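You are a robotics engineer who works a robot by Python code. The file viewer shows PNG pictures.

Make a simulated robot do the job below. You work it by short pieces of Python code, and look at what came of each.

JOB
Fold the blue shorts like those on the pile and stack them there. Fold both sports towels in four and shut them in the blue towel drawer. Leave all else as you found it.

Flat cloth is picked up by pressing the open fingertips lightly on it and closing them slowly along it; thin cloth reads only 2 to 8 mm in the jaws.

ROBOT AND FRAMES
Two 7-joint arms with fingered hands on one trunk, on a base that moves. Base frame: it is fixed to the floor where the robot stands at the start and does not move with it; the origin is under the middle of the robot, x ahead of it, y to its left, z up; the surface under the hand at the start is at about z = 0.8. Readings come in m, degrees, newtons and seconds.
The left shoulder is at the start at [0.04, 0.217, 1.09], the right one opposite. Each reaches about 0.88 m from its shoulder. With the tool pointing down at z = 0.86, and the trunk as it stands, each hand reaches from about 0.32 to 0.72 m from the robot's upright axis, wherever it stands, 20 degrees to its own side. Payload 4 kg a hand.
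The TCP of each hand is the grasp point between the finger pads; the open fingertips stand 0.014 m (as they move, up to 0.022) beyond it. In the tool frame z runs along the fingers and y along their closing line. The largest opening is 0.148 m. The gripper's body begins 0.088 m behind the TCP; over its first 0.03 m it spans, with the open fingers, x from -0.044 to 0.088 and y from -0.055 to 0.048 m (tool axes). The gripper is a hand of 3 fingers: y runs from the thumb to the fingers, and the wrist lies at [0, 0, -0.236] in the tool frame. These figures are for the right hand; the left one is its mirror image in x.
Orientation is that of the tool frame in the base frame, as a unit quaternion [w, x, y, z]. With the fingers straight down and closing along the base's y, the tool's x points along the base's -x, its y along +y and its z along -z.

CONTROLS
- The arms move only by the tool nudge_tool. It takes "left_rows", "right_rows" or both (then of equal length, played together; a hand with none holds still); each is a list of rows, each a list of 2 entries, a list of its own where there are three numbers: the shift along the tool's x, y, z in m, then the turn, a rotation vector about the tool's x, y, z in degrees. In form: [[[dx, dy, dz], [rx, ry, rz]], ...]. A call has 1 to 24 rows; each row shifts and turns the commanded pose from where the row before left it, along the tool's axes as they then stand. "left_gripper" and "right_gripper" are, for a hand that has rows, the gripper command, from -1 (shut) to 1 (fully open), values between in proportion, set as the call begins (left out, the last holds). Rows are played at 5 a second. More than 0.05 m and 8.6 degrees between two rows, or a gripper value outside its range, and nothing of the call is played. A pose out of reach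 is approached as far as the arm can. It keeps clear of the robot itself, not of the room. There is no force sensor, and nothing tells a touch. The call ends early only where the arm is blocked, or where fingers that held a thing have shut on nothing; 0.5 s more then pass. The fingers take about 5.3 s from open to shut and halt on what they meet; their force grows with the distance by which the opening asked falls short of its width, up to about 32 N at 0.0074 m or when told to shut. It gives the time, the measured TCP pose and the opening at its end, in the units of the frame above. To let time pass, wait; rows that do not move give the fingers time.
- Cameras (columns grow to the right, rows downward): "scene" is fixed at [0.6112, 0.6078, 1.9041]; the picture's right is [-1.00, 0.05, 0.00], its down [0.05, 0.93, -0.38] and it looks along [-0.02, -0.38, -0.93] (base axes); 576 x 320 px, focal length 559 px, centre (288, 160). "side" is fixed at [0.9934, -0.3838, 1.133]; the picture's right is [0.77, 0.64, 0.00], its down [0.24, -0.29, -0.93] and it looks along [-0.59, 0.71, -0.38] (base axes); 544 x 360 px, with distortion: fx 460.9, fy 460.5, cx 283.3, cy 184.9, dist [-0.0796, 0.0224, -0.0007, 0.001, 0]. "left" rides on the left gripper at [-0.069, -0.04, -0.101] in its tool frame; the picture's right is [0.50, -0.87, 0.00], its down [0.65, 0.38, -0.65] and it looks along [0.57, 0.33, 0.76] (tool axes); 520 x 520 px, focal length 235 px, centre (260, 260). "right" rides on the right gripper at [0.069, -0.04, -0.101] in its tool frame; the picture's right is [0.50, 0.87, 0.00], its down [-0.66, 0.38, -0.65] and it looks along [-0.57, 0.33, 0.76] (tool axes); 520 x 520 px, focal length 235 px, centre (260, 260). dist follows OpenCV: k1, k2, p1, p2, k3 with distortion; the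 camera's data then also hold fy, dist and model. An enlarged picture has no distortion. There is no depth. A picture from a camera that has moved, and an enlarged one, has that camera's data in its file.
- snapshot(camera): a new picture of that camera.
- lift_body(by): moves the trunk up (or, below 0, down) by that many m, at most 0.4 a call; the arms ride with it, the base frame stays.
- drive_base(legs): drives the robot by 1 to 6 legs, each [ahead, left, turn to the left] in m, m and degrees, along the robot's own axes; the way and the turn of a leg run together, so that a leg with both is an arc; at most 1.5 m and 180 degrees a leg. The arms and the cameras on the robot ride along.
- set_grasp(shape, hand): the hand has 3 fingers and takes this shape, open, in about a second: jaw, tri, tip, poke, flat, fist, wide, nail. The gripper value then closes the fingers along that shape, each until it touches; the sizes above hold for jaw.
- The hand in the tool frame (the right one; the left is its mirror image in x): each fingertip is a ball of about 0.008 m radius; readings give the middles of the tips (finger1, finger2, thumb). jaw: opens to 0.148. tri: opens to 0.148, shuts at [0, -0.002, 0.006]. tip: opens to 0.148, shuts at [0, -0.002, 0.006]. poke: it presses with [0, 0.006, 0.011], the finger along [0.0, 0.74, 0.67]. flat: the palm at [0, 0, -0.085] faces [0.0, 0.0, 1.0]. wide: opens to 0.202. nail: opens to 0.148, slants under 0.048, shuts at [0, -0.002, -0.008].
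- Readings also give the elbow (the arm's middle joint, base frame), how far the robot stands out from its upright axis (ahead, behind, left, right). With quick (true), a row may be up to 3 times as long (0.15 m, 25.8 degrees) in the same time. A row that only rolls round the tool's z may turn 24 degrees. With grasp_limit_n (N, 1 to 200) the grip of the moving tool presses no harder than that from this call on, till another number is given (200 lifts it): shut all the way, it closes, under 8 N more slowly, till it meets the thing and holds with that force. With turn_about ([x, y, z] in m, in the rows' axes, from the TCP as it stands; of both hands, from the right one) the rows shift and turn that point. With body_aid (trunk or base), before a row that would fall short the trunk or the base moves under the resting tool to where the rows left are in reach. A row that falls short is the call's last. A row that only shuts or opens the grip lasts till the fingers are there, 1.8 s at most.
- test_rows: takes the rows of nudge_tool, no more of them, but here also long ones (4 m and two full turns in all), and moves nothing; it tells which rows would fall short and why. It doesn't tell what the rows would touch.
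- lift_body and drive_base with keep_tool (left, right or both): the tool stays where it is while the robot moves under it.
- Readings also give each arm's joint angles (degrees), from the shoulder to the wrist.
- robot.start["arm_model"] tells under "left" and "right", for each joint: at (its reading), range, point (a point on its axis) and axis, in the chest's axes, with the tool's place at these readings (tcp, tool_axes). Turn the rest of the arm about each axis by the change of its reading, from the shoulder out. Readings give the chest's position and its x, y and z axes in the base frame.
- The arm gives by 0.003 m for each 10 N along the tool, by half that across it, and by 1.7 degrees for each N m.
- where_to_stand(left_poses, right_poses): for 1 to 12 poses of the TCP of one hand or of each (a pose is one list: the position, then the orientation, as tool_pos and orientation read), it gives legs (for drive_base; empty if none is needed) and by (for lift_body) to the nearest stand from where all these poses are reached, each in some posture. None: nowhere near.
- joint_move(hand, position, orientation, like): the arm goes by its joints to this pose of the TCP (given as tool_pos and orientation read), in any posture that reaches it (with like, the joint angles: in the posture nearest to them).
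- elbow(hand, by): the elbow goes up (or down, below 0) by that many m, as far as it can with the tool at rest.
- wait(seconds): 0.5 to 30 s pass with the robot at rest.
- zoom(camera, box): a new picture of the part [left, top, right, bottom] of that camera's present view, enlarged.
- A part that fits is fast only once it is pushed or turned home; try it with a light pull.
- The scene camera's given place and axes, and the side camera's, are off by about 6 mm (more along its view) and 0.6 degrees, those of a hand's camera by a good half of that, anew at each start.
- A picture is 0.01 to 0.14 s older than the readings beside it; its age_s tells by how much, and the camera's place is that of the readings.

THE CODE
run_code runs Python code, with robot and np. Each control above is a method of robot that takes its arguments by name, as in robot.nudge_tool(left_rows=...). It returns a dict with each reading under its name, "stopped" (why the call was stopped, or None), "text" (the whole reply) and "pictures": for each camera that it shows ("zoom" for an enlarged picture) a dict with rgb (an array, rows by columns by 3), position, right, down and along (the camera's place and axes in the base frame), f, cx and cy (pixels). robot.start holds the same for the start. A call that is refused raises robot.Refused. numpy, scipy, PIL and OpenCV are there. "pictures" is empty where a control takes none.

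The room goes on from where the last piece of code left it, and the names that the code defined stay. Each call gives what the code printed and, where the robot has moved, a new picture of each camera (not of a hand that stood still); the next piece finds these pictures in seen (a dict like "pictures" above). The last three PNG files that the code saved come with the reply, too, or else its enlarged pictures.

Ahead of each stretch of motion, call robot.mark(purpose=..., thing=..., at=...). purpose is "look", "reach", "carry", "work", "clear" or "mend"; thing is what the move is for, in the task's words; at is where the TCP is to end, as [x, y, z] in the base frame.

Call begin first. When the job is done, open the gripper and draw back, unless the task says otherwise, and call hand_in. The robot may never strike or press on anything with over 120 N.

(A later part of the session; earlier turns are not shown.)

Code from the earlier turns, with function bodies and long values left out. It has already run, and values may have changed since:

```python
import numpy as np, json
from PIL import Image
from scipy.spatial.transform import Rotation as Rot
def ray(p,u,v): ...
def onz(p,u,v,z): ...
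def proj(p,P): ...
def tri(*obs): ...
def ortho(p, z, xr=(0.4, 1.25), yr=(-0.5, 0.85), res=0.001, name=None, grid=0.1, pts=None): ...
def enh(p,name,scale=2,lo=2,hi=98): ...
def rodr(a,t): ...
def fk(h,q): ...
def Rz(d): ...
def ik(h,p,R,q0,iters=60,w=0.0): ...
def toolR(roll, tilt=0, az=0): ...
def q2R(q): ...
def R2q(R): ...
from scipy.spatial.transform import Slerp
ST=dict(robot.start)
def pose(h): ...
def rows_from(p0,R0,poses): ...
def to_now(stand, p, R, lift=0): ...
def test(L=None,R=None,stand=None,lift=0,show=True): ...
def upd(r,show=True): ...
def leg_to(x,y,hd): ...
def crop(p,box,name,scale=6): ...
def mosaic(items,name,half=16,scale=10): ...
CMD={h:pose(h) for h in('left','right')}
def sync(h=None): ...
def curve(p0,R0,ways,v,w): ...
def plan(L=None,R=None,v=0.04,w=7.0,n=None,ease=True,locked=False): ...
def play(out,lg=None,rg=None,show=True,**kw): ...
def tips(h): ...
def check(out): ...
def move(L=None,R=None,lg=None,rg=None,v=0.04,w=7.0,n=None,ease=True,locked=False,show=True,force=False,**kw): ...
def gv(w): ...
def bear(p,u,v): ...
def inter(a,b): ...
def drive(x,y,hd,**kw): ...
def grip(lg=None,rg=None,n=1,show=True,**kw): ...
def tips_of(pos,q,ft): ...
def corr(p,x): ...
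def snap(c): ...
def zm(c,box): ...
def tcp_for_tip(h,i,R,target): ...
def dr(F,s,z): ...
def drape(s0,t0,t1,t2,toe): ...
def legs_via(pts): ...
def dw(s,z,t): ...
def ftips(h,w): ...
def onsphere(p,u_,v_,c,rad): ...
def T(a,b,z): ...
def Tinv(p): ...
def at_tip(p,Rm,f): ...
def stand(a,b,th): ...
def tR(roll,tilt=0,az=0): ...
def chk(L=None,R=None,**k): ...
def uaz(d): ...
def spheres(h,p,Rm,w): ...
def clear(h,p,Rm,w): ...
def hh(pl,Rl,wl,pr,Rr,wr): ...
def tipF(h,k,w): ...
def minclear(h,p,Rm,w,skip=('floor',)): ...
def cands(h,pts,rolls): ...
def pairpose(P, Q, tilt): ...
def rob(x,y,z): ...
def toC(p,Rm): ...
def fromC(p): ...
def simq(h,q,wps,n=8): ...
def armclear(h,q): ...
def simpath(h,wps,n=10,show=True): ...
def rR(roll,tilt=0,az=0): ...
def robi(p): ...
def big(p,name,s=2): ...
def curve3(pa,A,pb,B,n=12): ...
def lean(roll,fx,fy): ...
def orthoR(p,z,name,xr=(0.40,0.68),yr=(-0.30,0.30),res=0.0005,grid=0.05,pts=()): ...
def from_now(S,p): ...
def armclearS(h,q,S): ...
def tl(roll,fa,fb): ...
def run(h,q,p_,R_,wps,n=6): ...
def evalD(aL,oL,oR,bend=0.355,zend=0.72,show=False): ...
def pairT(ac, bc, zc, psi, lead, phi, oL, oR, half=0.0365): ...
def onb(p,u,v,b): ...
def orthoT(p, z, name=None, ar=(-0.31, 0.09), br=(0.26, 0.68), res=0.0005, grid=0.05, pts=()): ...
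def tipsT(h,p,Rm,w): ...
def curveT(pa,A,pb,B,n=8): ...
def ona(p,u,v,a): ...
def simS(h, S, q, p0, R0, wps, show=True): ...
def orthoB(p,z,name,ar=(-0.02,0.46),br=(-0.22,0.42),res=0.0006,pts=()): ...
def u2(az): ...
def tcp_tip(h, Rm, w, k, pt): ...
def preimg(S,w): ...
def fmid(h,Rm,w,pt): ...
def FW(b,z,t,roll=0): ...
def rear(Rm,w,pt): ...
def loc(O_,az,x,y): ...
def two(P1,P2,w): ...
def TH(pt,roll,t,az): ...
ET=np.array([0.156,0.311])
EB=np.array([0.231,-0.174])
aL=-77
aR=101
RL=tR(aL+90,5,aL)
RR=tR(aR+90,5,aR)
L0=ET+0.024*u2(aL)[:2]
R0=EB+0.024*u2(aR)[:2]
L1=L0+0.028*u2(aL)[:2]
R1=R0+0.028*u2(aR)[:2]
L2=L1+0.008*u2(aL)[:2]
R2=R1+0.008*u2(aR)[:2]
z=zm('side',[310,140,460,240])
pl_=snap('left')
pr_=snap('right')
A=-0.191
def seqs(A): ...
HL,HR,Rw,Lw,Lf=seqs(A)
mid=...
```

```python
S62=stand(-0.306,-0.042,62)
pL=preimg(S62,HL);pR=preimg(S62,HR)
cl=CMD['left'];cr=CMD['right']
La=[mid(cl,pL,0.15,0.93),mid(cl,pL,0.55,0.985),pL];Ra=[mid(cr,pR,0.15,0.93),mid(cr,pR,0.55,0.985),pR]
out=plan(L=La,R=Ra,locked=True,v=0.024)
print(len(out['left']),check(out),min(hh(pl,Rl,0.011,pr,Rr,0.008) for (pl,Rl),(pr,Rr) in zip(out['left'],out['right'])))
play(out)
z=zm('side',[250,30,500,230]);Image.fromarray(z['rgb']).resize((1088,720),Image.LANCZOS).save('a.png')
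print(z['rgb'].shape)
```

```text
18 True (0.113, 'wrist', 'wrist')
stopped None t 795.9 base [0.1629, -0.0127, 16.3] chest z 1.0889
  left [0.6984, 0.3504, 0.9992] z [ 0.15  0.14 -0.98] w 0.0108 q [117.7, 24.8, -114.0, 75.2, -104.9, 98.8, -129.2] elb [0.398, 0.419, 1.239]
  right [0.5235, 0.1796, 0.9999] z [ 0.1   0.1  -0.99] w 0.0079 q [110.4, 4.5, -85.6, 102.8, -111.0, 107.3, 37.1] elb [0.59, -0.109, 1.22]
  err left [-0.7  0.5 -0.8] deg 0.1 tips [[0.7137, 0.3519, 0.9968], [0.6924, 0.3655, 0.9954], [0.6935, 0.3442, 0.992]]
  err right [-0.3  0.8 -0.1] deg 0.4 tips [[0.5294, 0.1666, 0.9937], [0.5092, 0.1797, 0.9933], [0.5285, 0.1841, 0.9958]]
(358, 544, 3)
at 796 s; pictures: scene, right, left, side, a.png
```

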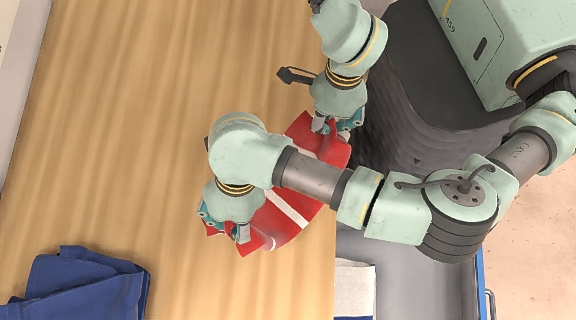

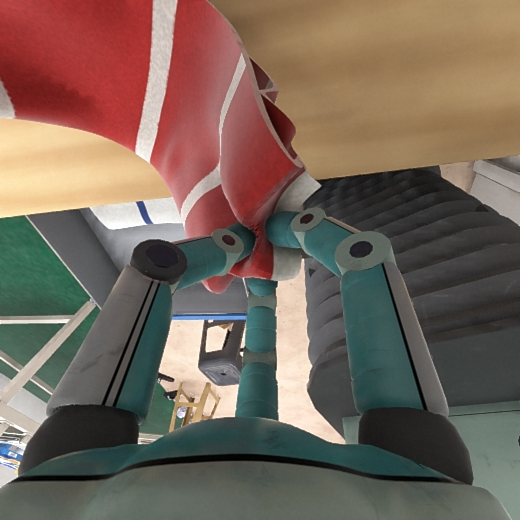

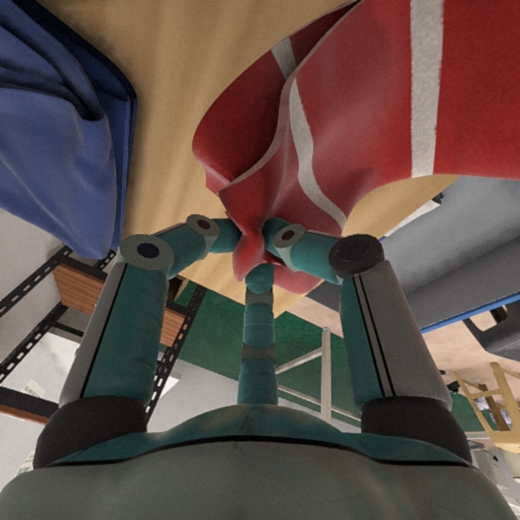

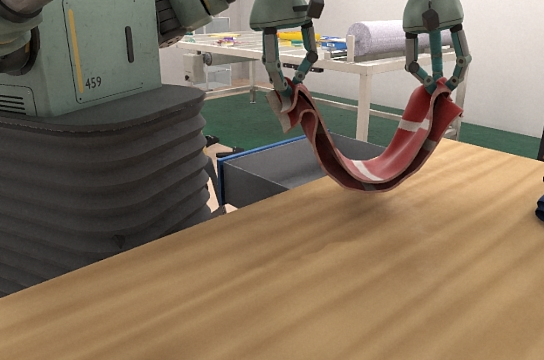

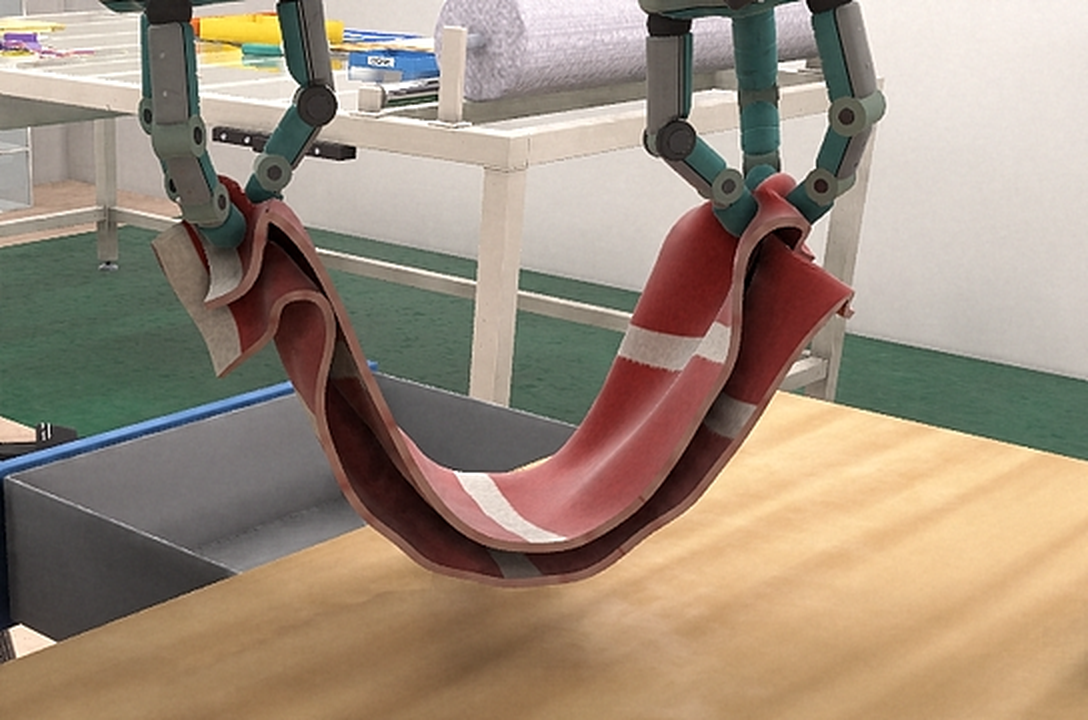

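```python
r=drive(*S62)
for h in('left','right'): print(h,Tinv(pose(h)[0]).round(3))
z=zm('side',[220,30,400,190]);Image.fromarray(z['rgb']).resize((1088,720),Image.LANCZOS).save('a.png')
z2=zm('scene',[330,190,510,320]);Image.fromarray(z2['rgb']).resize((1152,640),Image.LANCZOS).save('b.png')
Rw=[(T(A,0.355,0.87),tl(180,0,10)),(T(A,0.355,0.775),tl(180,0,13)),(T(A,0.357,0.737),tl(180,0,14)),(T(A,0.379,0.711),tl(180,0,14)),(T(A,0.404,0.691),tl(180,0,14))]
Lw=[(T(A,0.596,1.0),tl(8,0,12)),(T(A,0.593,0.995),tl(7,0,12)),(T(A,0.593,0.978),tl(6,0,12)),(T(A,0.607,0.958),tl(5,0,12)),(T(A,0.62,0.943),tl(5,0,12))]
print([round(float(np.linalg.norm(l[0]-r[0])),3) for l,r in zip(Lw,Rw)],[minclear('right',*x,0.008) for x in Rw])
print(simpath('right',Rw),simpath('left',Lw))
```

```text
stopped None t 798.7 base [0.1644, -0.0072, 55.8] chest z 1.0889
  left [0.3518, 0.6105, 0.9994] z [ 0.03  0.21 -0.98] w 0.0108 q [117.8, 24.9, -114.0, 75.3, -104.9, 98.8, -129.3] elb [0.076, 0.474, 1.239]
  right [0.3241, 0.3679, 0.9999] z [ 0.02  0.14 -0.99] w 0.0079 q [110.5, 4.4, -85.7, 102.6, -110.9, 107.4, 37.0] elb [0.557, 0.186, 1.22]
left [-0.184  0.595  0.999]
right [-0.187  0.351  1.   ]
[0.274, 0.324, 0.337, 0.336, 0.332] [0.109, 0.046, 0.034, 0.037, 0.04]
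   right [97.0, 3.0, -95.0, 108.0, -125.0, 98.0, 47.0] 0.0 elbow [0.069, 0.216, 1.13]
   right [87.0, 3.0, -103.0, 109.0, -137.0, 91.0, 54.0] 0.0003 elbow [0.069, 0.218, 1.063]
   right [83.0, 3.0, -106.0, 107.0, -142.0, 88.0, 56.0] 0.0001 elbow [0.066, 0.216, 1.035]
   right [80.0, 1.0, -107.0, 100.0, -142.0, 85.0, 53.0] 0.0001 elbow [0.056, 0.217, 1.017]
   right [78.0, -1.0, -107.0, 92.0, -141.0, 82.0, 49.0] 0.0002 elbow [0.043, 0.219, 1.003]
  min clear {'table': 0.123, 'front': 0.113, 'near': 0.107, 'far': 0.278, 'wall': 0.599}
   left [117.0, 25.0, -114.0, 74.0, -105.0, 99.0, -130.0] 0.0 elbow [-0.446, 0.433, 1.236]
   left [117.0, 26.0, -114.0, 76.0, -105.0, 98.0, -130.0] 0.0 elbow [-0.447, 0.434, 1.234]
   left [116.0, 26.0, -114.0, 77.0, -106.0, 97.0, -129.0] 0.0 elbow [-0.449, 0.437, 1.225]
   left [113.0, 26.0, -115.0, 74.0, -106.0, 95.0, -130.0] 0.0001 elbow [-0.444, 0.442, 1.212]
   left [111.0, 25.0, -115.0, 71.0, -106.0, 93.0, -132.0] 0.0001 elbow [-0.439, 0.446, 1.2]
  min clear {'table': 0.36, 'front': 0.351, 'near': 0.387, 'far': 0.354, 'wall': 0.825}
0.107 0.351
at 799 s; pictures: scene, right, left, side, a.png, b.png
```

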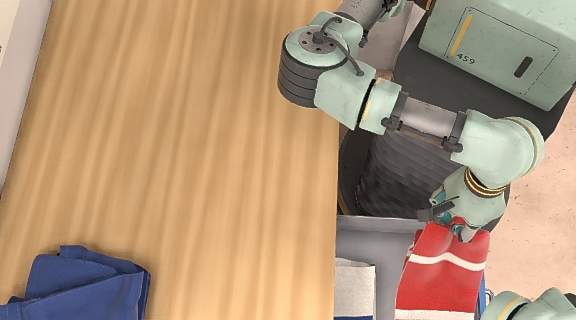

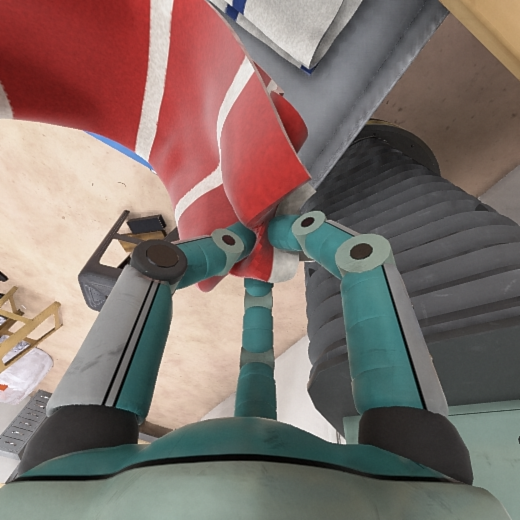

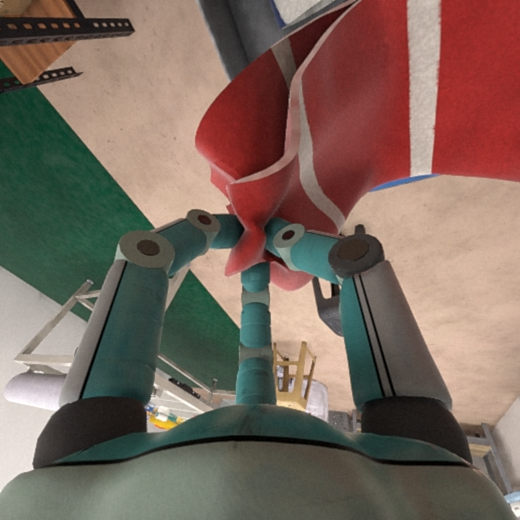

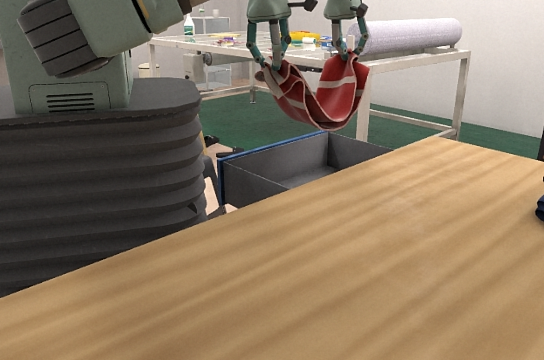

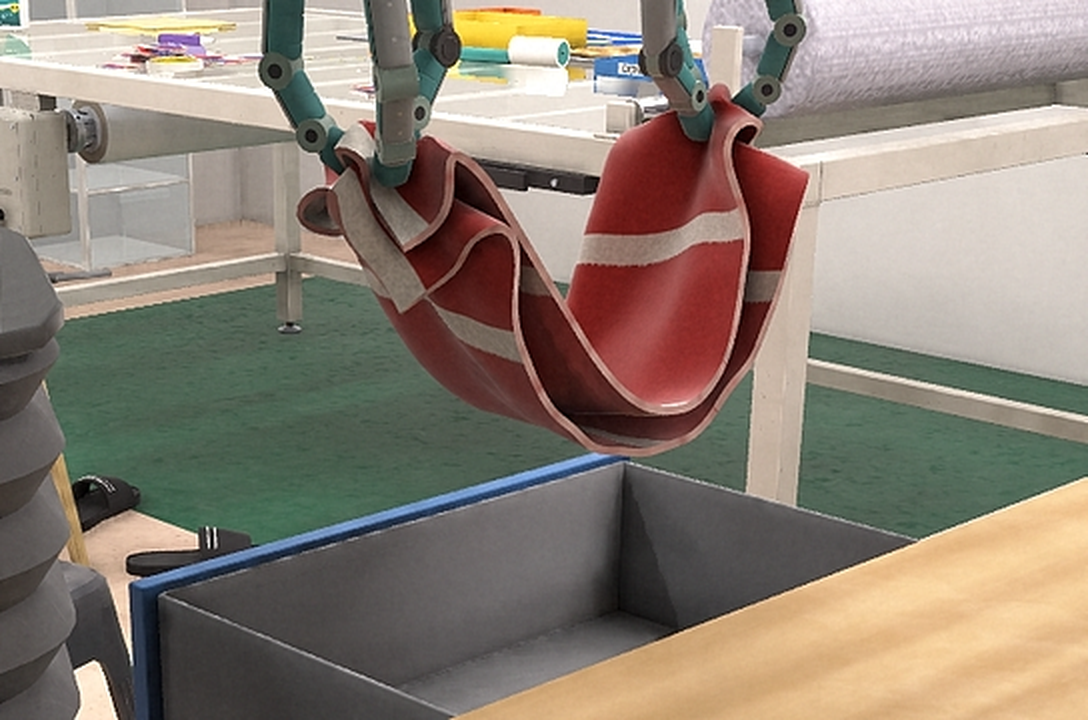

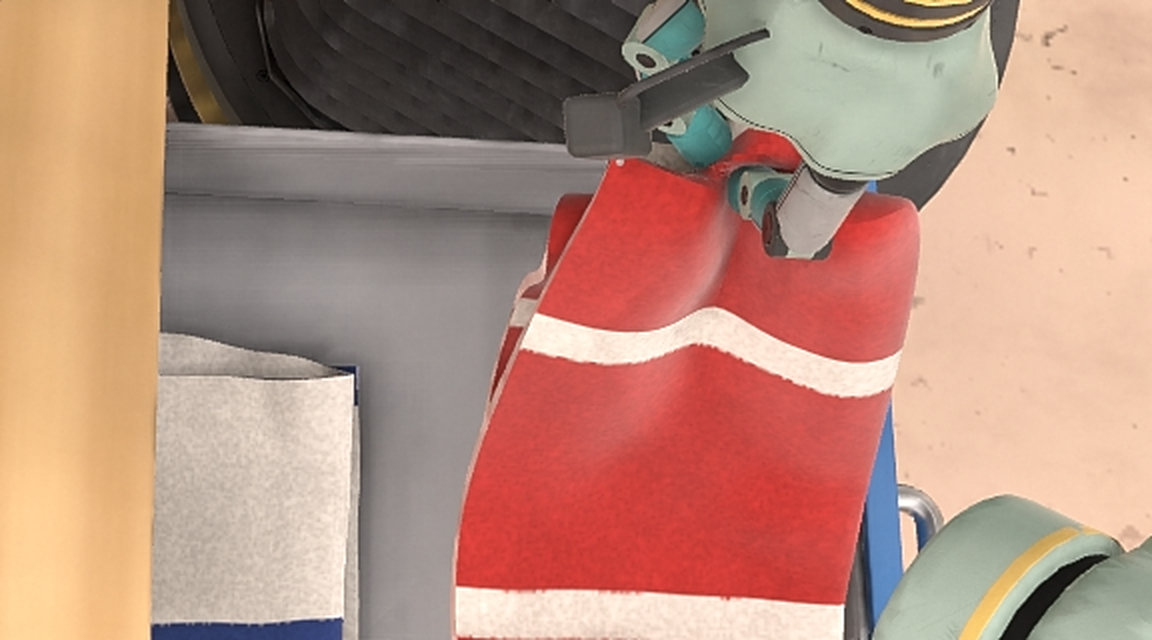

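```python
robot.mark(purpose='carry',thing='red sports towel into the blue towel drawer',at=[float(x) for x in Rw[-1][0]])
move(L=Lw,R=Rw,locked=True,v=0.021)
move(L=[(T(A,0.62,0.888),tl(3,0,12))],v=0.02)
pr_=snap('right');pl_=snap('left')
orthoT(pr_,0.673,'b.png');orthoT(pl_,0.673,'c.png')
Image.fromarray(pr_['rgb']).resize((1040,1040),Image.LANCZOS).save('a.png')
```

```text
stopped None t 803.3 base [0.1644, -0.0072, 55.8] chest z 1.0889
  left [0.3481, 0.636, 0.9429] z [ 0.02  0.21 -0.98] w 0.0108 q [111.7, 25.7, -114.8, 73.1, -106.4, 93.1, -130.9] elb [0.079, 0.487, 1.204]
  right [0.3259, 0.4209, 0.6914] z [ 0.03  0.24 -0.97] w 0.0079 q [78.3, -0.4, -107.3, 93.2, -140.9, 82.1, 49.7] elb [0.54, 0.213, 1.007]
  err left [ 0.4 -0.3 -0.1] deg 0.1 tips [[0.3601, 0.6451, 0.9399], [0.3365, 0.6461, 0.9402], [0.3478, 0.6281, 0.9357]]
  err right [ 0.4 -0.6  0.4] deg 0.2 tips [[0.3381, 0.4132, 0.6846], [0.3134, 0.4151, 0.6845], [0.3273, 0.4282, 0.6876]]
stopped None t 804.6 base [0.1644, -0.0072, 55.8] chest z 1.0889
  left [0.3481, 0.6357, 0.8879] z [ 0.02  0.21 -0.98] w 0.0108 q [106.5, 26.4, -115.2, 75.4, -108.8, 87.6, -127.3] elb [0.0791, 0.496, 1.174]
  right [0.3259, 0.4209, 0.6915] z [ 0.03  0.24 -0.97] w 0.0079 q [78.3, -0.3, -107.3, 93.2, -140.9, 82.1, 49.8] elb [0.541, 0.213, 1.007]
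  err left [ 0.4 -0.6 -0.1] deg 0.2 tips [[0.3604, 0.6444, 0.8848], [0.3368, 0.6456, 0.8851], [0.3475, 0.6279, 0.8807]]
at 805 s; pictures: scene, right, left, side, b.png, c.png, a.png
```

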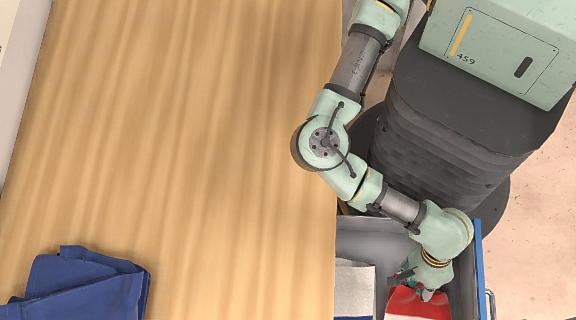

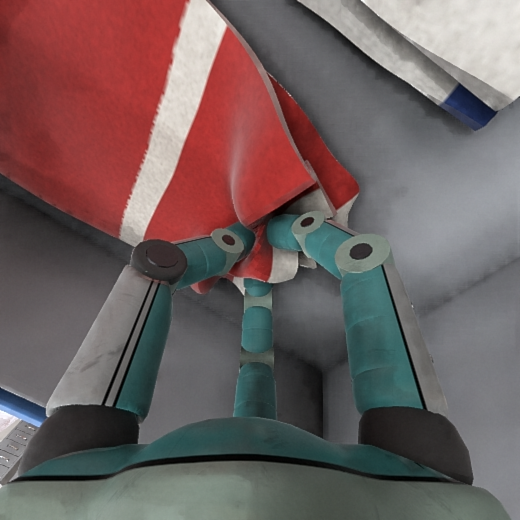

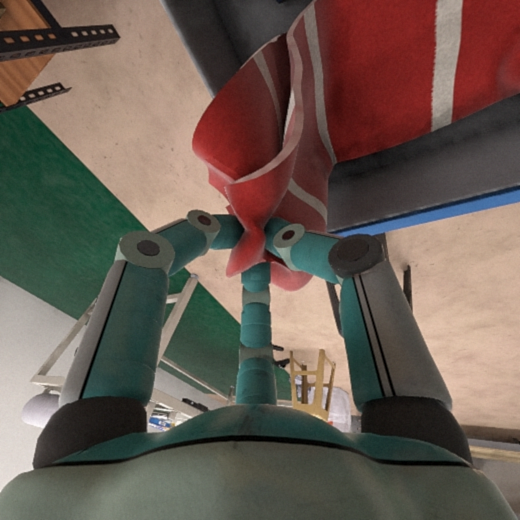

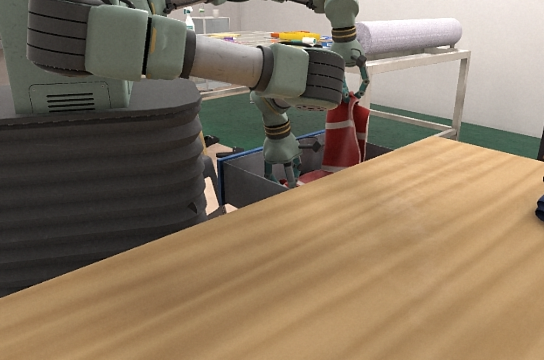

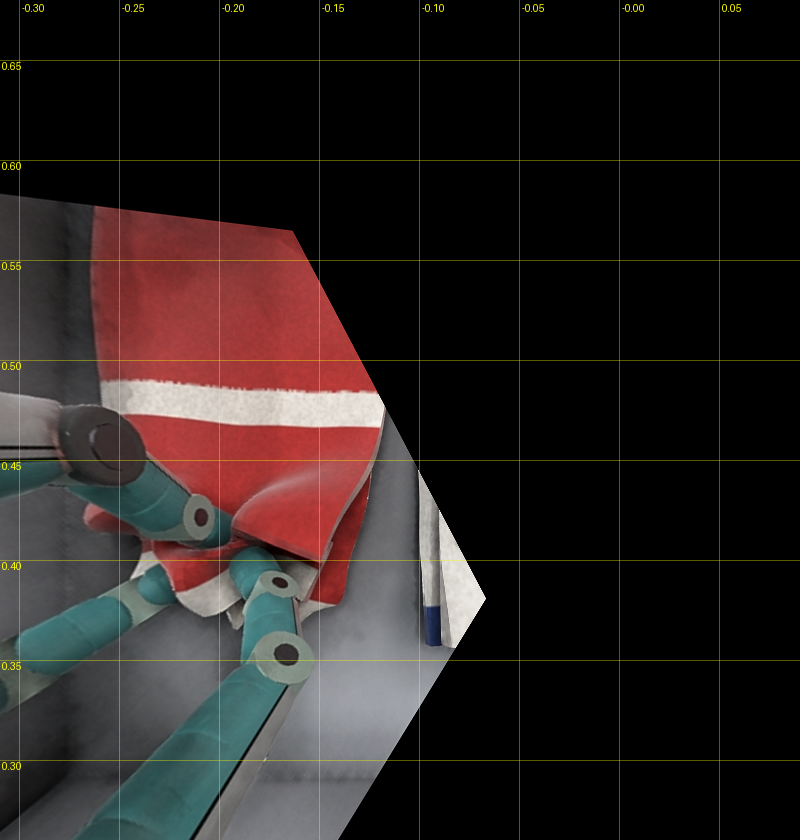

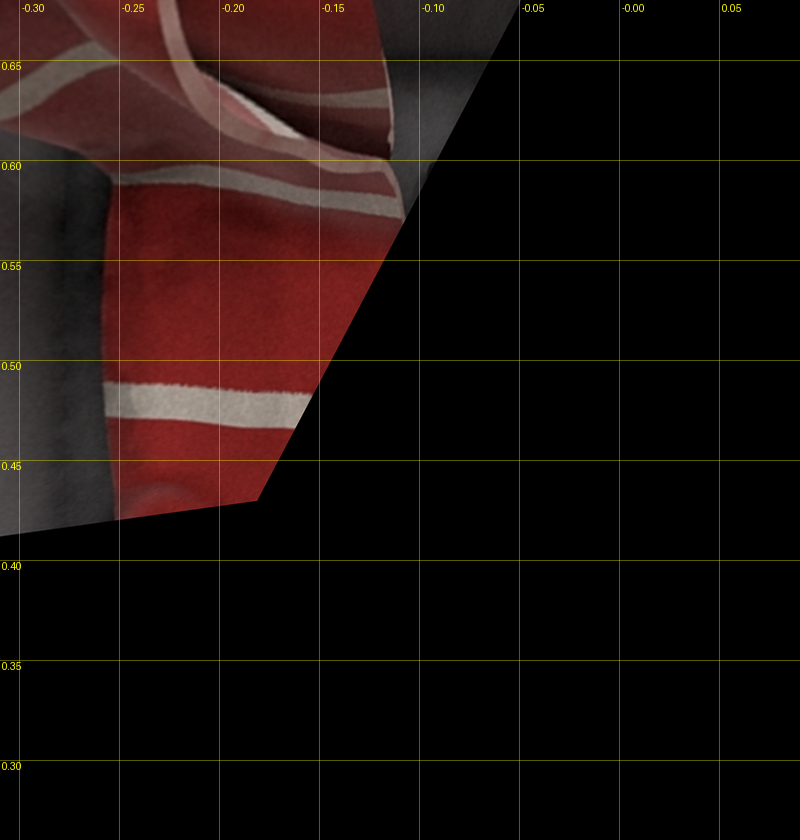

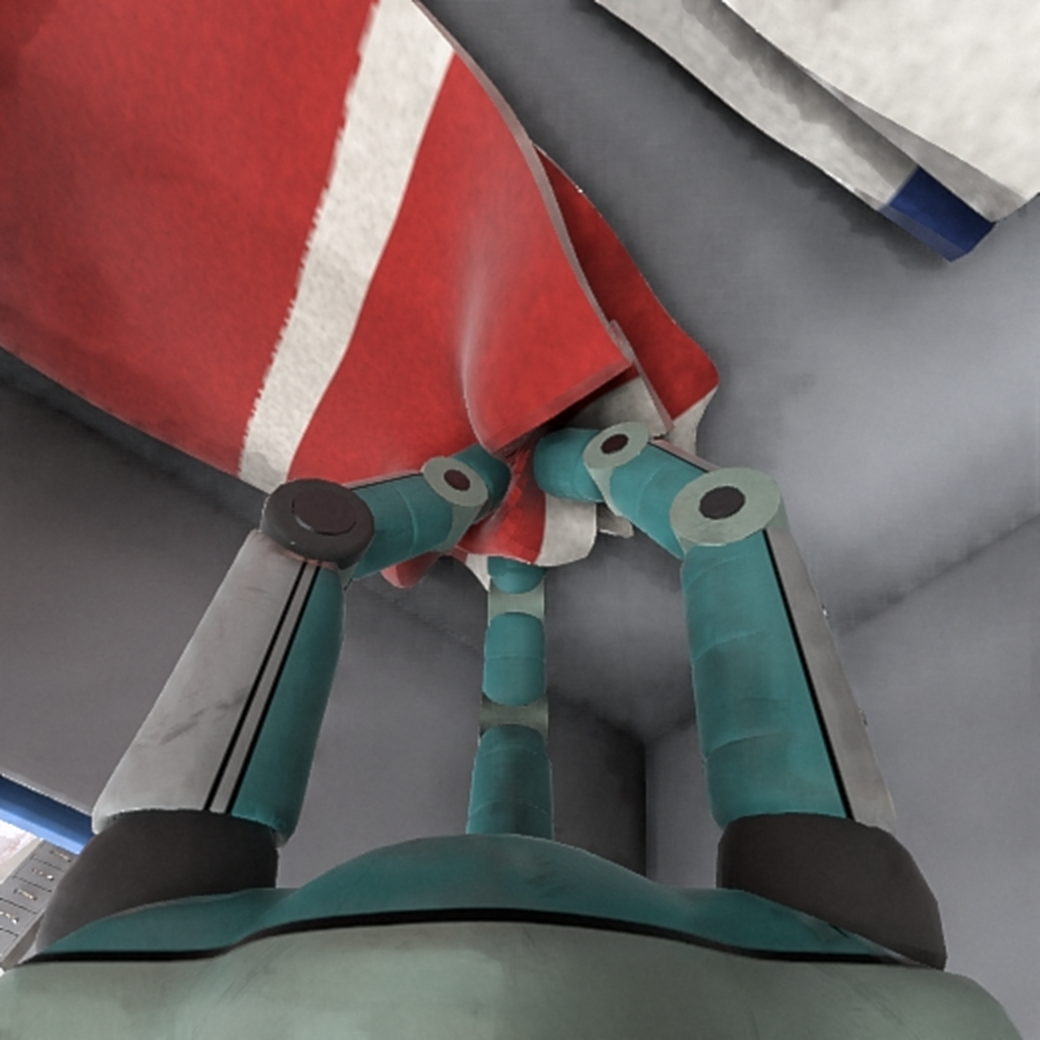

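```python
Rout=[(T(A,0.375,0.722),tl(180,0,14)),(T(A+0.002,0.36,0.80),tl(180,0,14))]
robot.mark(purpose='clear',thing='red sports towel',at=[float(x) for x in Rout[-1][0]])
move(R=[(T(A,0.379,0.693),tl(180,0,14))],rg=gv(0.066),n=12,ease=False)
move(R=Rout,v=0.025)
s=zm('scene',[330,210,510,320]);Image.fromarray(s['rgb']).resize((1152,640),Image.LANCZOS).save('a.png')
pr_=snap('right')
orthoT(pr_,0.674,'b.png');Image.fromarray(pr_['rgb']).resize((1040,1040),Image.LANCZOS).save('c.png')
```

```text
stopped None t 807.7 base [0.1644, -0.0072, 55.8] chest z 1.0889
  left [0.3481, 0.6358, 0.8879] z [ 0.02  0.21 -0.98] w 0.0108 q [106.5, 26.4, -115.1, 75.4, -108.8, 87.6, -127.4] elb [0.0791, 0.496, 1.174]
  right [0.3231, 0.3954, 0.6933] z [ 0.02  0.24 -0.97] w 0.0666 q [78.6, 1.4, -108.2, 99.7, -143.7, 84.0, 54.0] elb [0.55, 0.208, 1.008]
  err right [ 0.1 -1.2  0.3] deg 0.1 tips [[0.3556, 0.3729, 0.6821], [0.2862, 0.3794, 0.6827], [0.3271, 0.4362, 0.6974]]
stopped None t 809.3 base [0.1644, -0.0072, 55.8] chest z 1.0889
  left [0.348, 0.6358, 0.8879] z [ 0.02  0.21 -0.98] w 0.0108 q [106.5, 26.4, -115.1, 75.4, -108.8, 87.6, -127.4] elb [0.0791, 0.496, 1.174]
  right [0.3231, 0.3759, 0.8008] z [ 0.02  0.24 -0.97] w 0.0666 q [90.1, 3.8, -101.2, 111.2, -136.0, 92.4, 54.6] elb [0.568, 0.207, 1.084]
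  err right [ 0.1 -1.6  0.8] deg 0.0 tips [[0.3555, 0.3533, 0.7896], [0.2862, 0.36, 0.7902], [0.3272, 0.4167, 0.8049]]
at 809 s; pictures: scene, right, side, a.png, b.png, c.png
```

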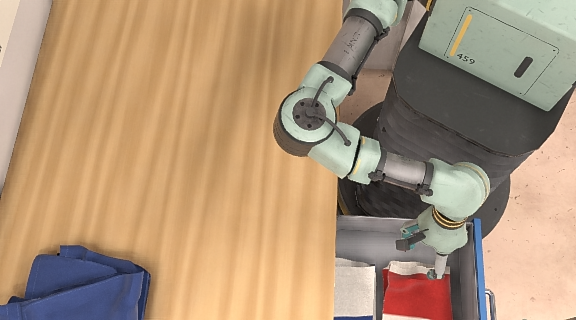

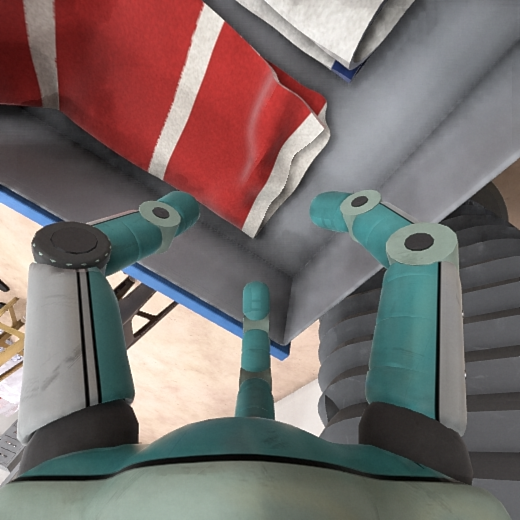

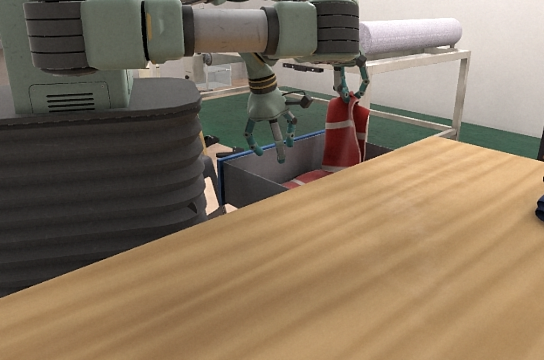

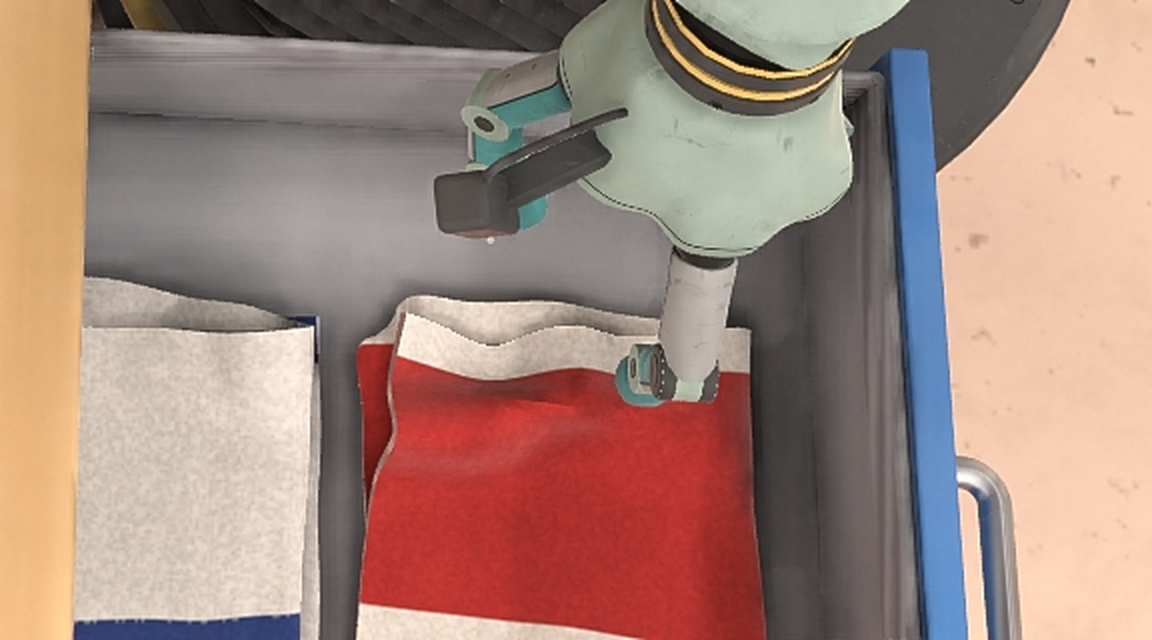

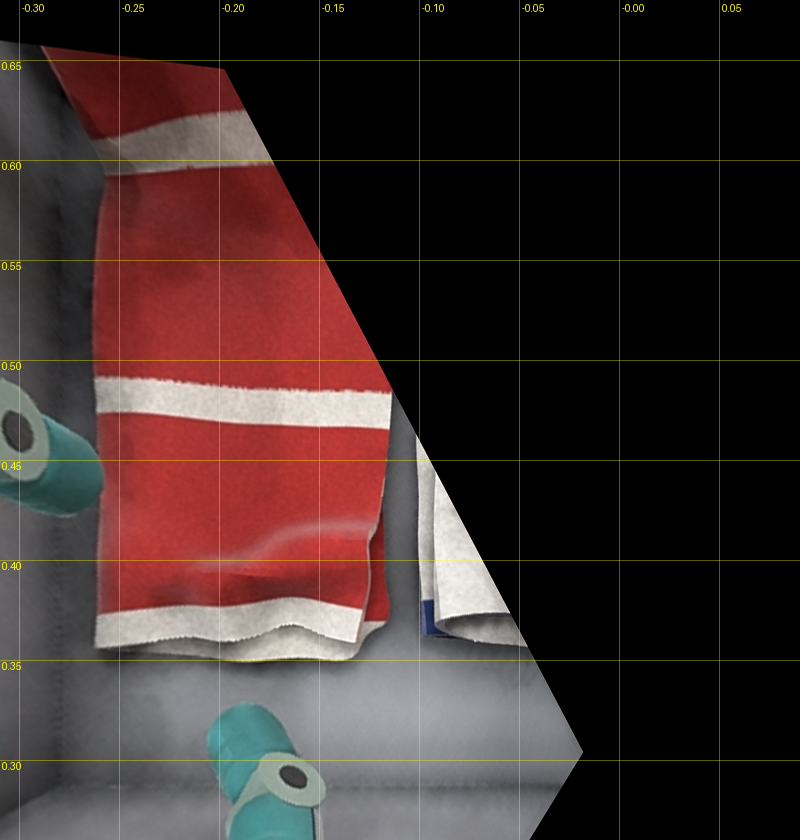

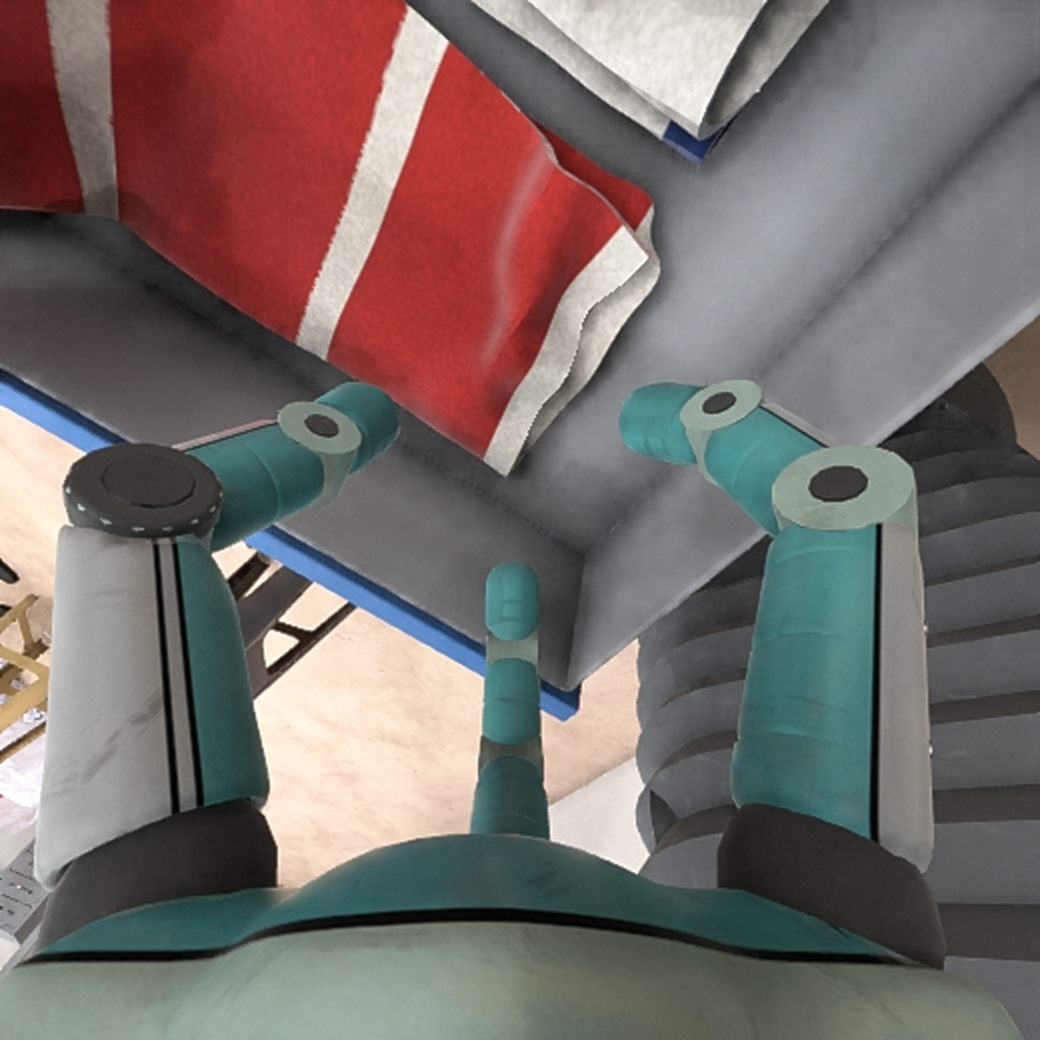

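```python
Rout=[(T(-0.15,0.325,0.885),tl(180,0,12)),(T(-0.04,0.275,0.94),tl(180,0,8)),(T(0.05,0.235,0.96),tl(180,0,5)),(T(0.08,0.225,0.96),tl(180,0,5))]
Lf=[(T(A,0.605,0.886),tl(3,0,13)),(T(A,0.553,0.858),tl(3,0,18)),(T(A+0.001,0.482,0.806),tl(3,0,26)),(T(A+0.002,0.432,0.747),tl(3,0,31))]
out=plan(L=Lf,R=Rout,locked=True,v=0.025)
ok=check(out);print(len(out['left']),ok)
m1=min(hh(pl,Rl,0.011,pr,Rr,0.066) for (pl,Rl),(pr,Rr) in zip(out['left'],out['right']))
m2=min(minclear('left',pl,Rl,0.011) for pl,Rl in out['left']),min(minclear('right',pl,Rl,0.066) for pl,Rl in out['right'])
a_,b_=simpath('right',Rout),simpath('left',Lf);print(m1,m2)
if ok and m1[0]>0.04 and min(m2)>0.02 and min(a_,b_)>0.04:
    robot.mark(purpose='work',thing='fold the red sports towel in four',at=[float(x) for x in Lf[-1][0]])
    play(out)
    pl_=snap('left')
    orthoT(pl_,0.684,'a.png');Image.fromarray(pl_['rgb']).resize((1040,1040),Image.LANCZOS).save('b.png')
    z3=zm('scene',[360,250,486,320]);Image.fromarray(z3['rgb']).resize((1152,640),Image.LANCZOS).save('c.png')
```

```text
18 True
   right [99.0, 12.0, -95.0, 118.0, -125.0, 97.0, 50.0] 0.0002 elbow [0.113, 0.187, 1.143]
   right [106.0, 31.0, -93.0, 124.0, -114.0, 101.0, 33.0] 0.0 elbow [0.196, 0.093, 1.179]
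   right [111.0, 45.0, -96.0, 123.0, -109.0, 105.0, 15.0] 0.0 elbow [0.237, 0.007, 1.187]
   right [112.0, 50.0, -98.0, 122.0, -110.0, 105.0, 9.0] 0.0001 elbow [0.246, -0.02, 1.183]
  min clear {'table': 0.22, 'front': 0.222, 'near': 0.211, 'far': 0.381, 'wall': 0.455}
   left [106.0, 27.0, -115.0, 79.0, -110.0, 87.0, -124.0] 0.0002 elbow [-0.446, 0.454, 1.173]
   left [106.0, 28.0, -117.0, 96.0, -121.0, 85.0, -104.0] 0.0 elbow [-0.455, 0.455, 1.17]
   left [103.0, 24.0, -121.0, 114.0, -140.0, 89.0, -79.0] 0.0 elbow [-0.424, 0.456, 1.15]
   left [96.0, 15.0, -127.0, 119.0, -155.0, 96.0, -63.0] 0.0 elbow [-0.373, 0.449, 1.108]
  min clear {'table': 0.181, 'front': 0.139, 'near': 0.125, 'far': 0.297, 'wall': 0.805}
(0.131, 'cam', 'kn') (0.042, 0.053)
stopped None t 814.0 base [0.1644, -0.0072, 55.8] chest z 1.0889
  left [0.3307, 0.4494, 0.747] z [ 0.05  0.51 -0.86] w 0.0108 q [96.6, 15.1, -127.5, 119.7, -154.2, 95.8, -62.5] elb [0.151, 0.483, 1.113]
  right [0.5769, 0.2143, 0.9604] z [ 0.01  0.09 -1.  ] w 0.0666 q [112.2, 50.2, -96.8, 122.5, -109.9, 106.1, 9.9] elb [0.716, -0.048, 1.183]
  err left [ 0.3  0.3 -0. ] deg 0.3 tips [[0.3432, 0.4597, 0.7476], [0.3202, 0.4601, 0.7467], [0.3303, 0.4443, 0.7376]]
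  err right [ 0.2 -1.3  0.4] deg 0.2 tips [[0.6091, 0.1901, 0.9524], [0.5398, 0.1971, 0.953], [0.5812, 0.2552, 0.9579]]
at 814 s; pictures: scene, right, left, side, a.png, b.png, c.png
```

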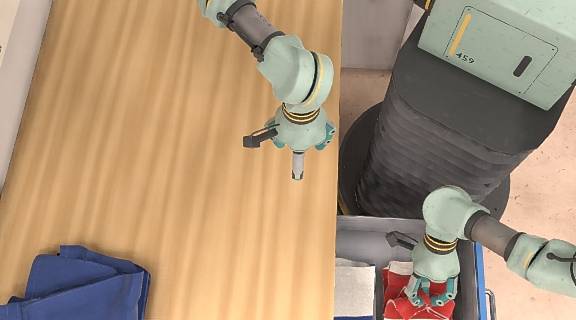

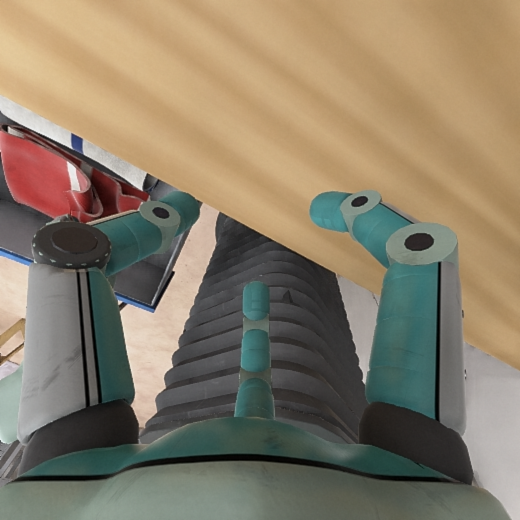

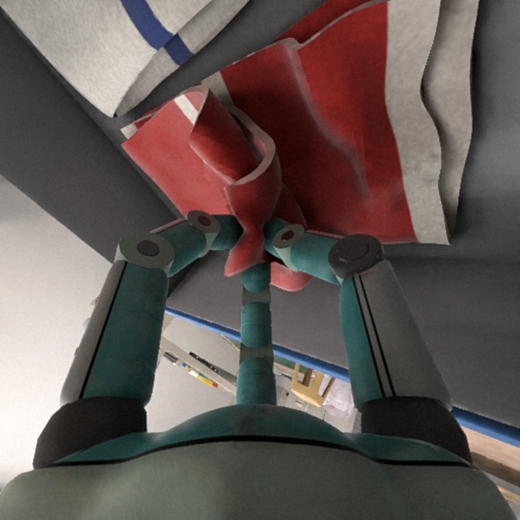

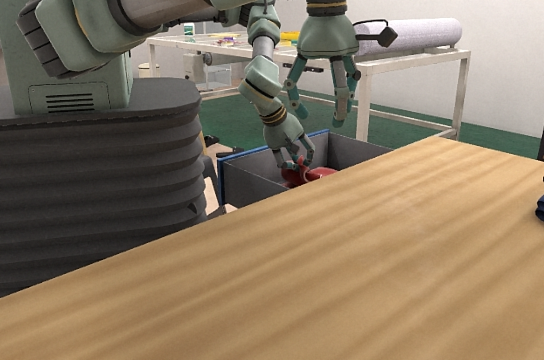

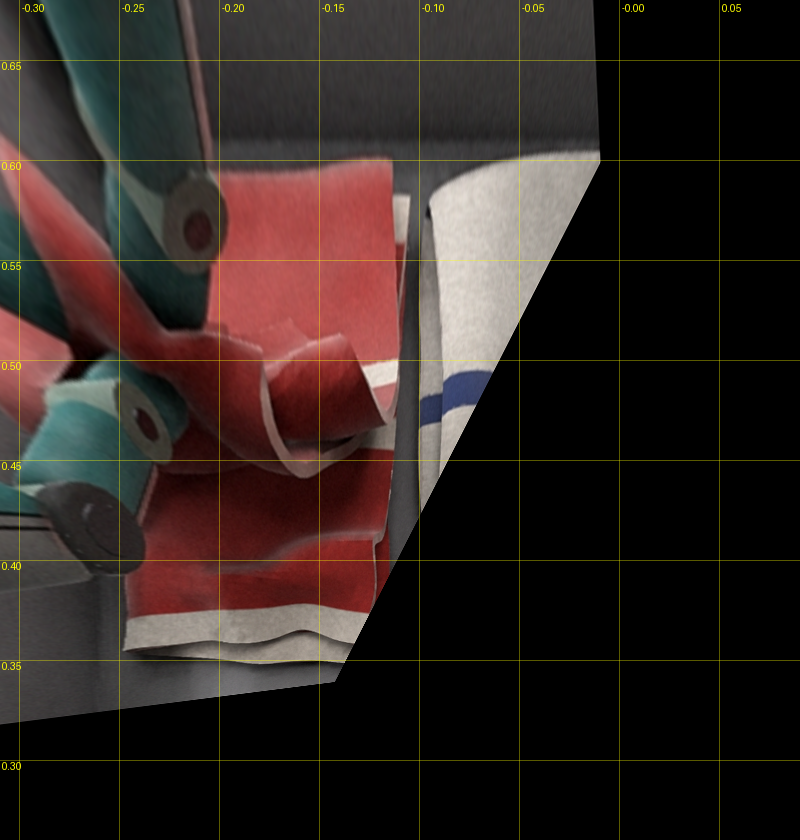

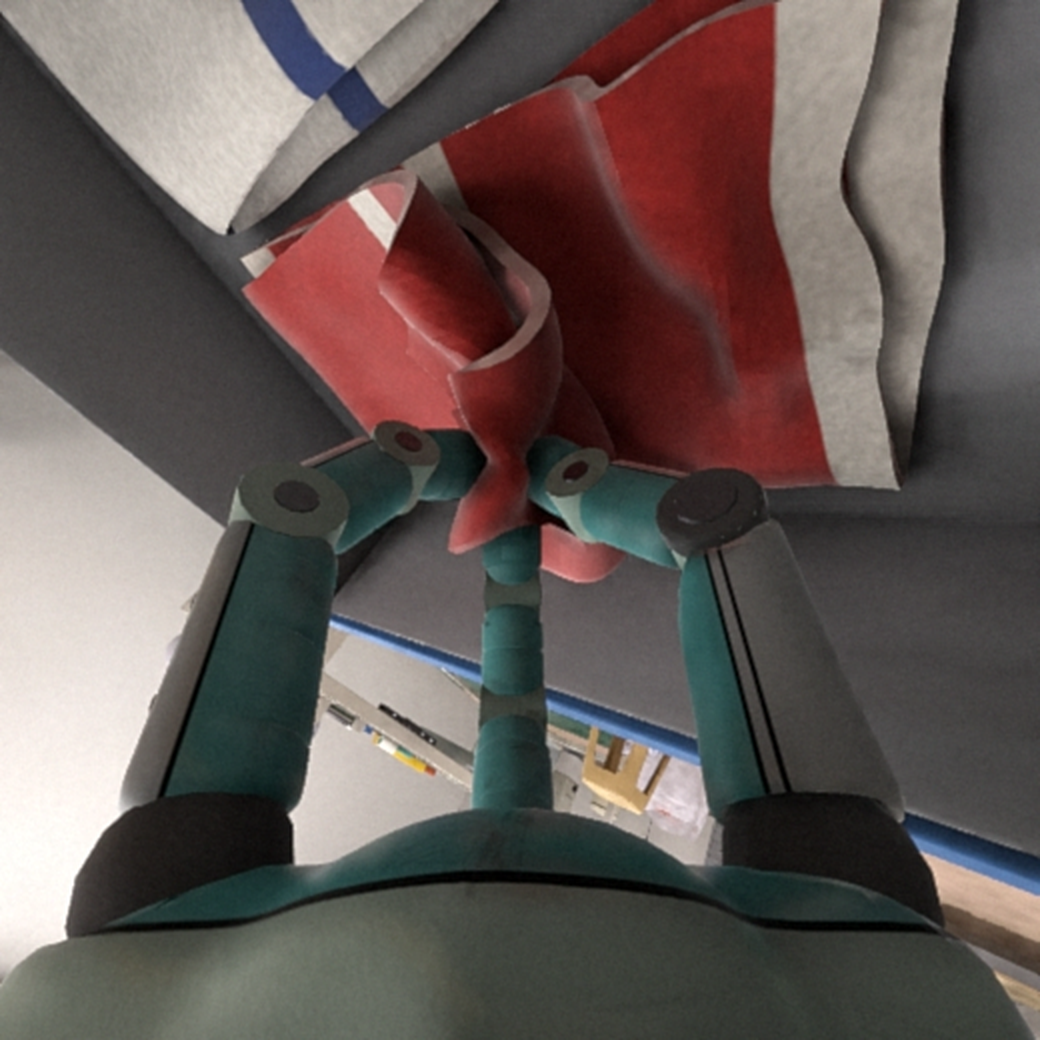

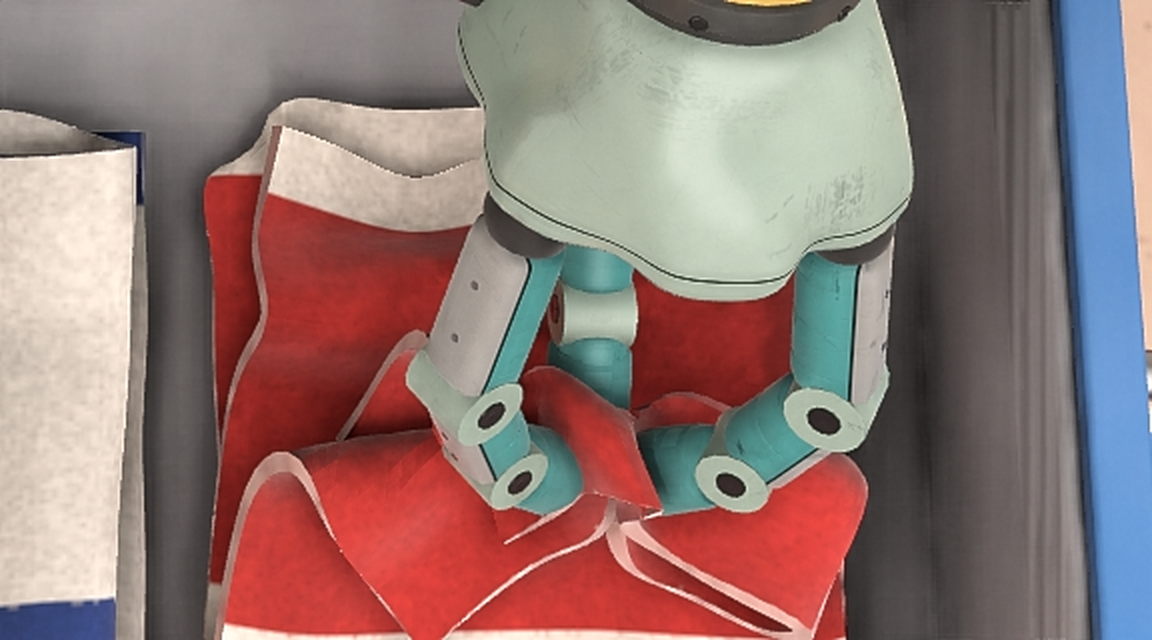

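```python
W1=[(T(A+0.002,0.419,0.727),tl(3,0,30))]
W2=[(T(A+0.003,0.403,0.719),tl(3,0,13))]
for p_,R_ in W1+W2: print(clear('left',p_,R_,0.055))
print(simpath('left',W1+W2))
robot.mark(purpose='work',thing='fold the red sports towel in four',at=[float(x) for x in W2[-1][0]])
move(L=W1,v=0.012,show=False)
move(L=W2,lg=gv(0.055),n=9,ease=False)
pl_=snap('left')
orthoT(pl_,0.69,'a.png');Image.fromarray(pl_['rgb']).resize((1040,1040),Image.LANCZOS).save('b.png')
z3=zm('scene',[360,250,486,320]);Image.fromarray(z3['rgb']).resize((1152,640),Image.LANCZOS).save('c.png')
```

```text
{'table': '0.090 cam', 'front': '0.031 kn', 'near': '0.039 cam', 'far': '0.200 dip', 'floor': '0.031 tip'}
{'table': '0.090 cam', 'front': '0.032 kn', 'near': '0.047 kn', 'far': '0.211 dip', 'floor': '0.032 tip'}
   left [93.0, 14.0, -128.0, 119.0, -156.0, 95.0, -61.0] 0.0 elbow [-0.364, 0.445, 1.094]
   left [91.0, 22.0, -120.0, 114.0, -137.0, 83.0, -74.0] 0.0 elbow [-0.41, 0.457, 1.081]
  min clear {'table': 0.17, 'front': 0.124, 'near': 0.106, 'far': 0.289, 'wall': 0.796}
0.106
stopped None t 817.3 base [0.1644, -0.0072, 55.8] chest z 1.0889
  left [0.328, 0.421, 0.7192] z [ 0.02  0.23 -0.97] w 0.0565 q [91.4, 21.8, -120.0, 114.6, -138.0, 83.9, -72.8] elb [0.113, 0.497, 1.083]
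  right [0.5762, 0.2149, 0.9609] z [ 0.01  0.09 -1.  ] w 0.0666 q [112.2, 50.0, -96.7, 122.5, -109.9, 106.2, 10.0] elb [0.716, -0.047, 1.184]
  err left [-0.4  0.8  0.2] deg 0.4 tips [[0.3604, 0.4381, 0.7171], [0.2979, 0.4419, 0.7175], [0.3261, 0.3879, 0.7048]]
at 817 s; pictures: scene, left, side, a.png, b.png, c.png
```

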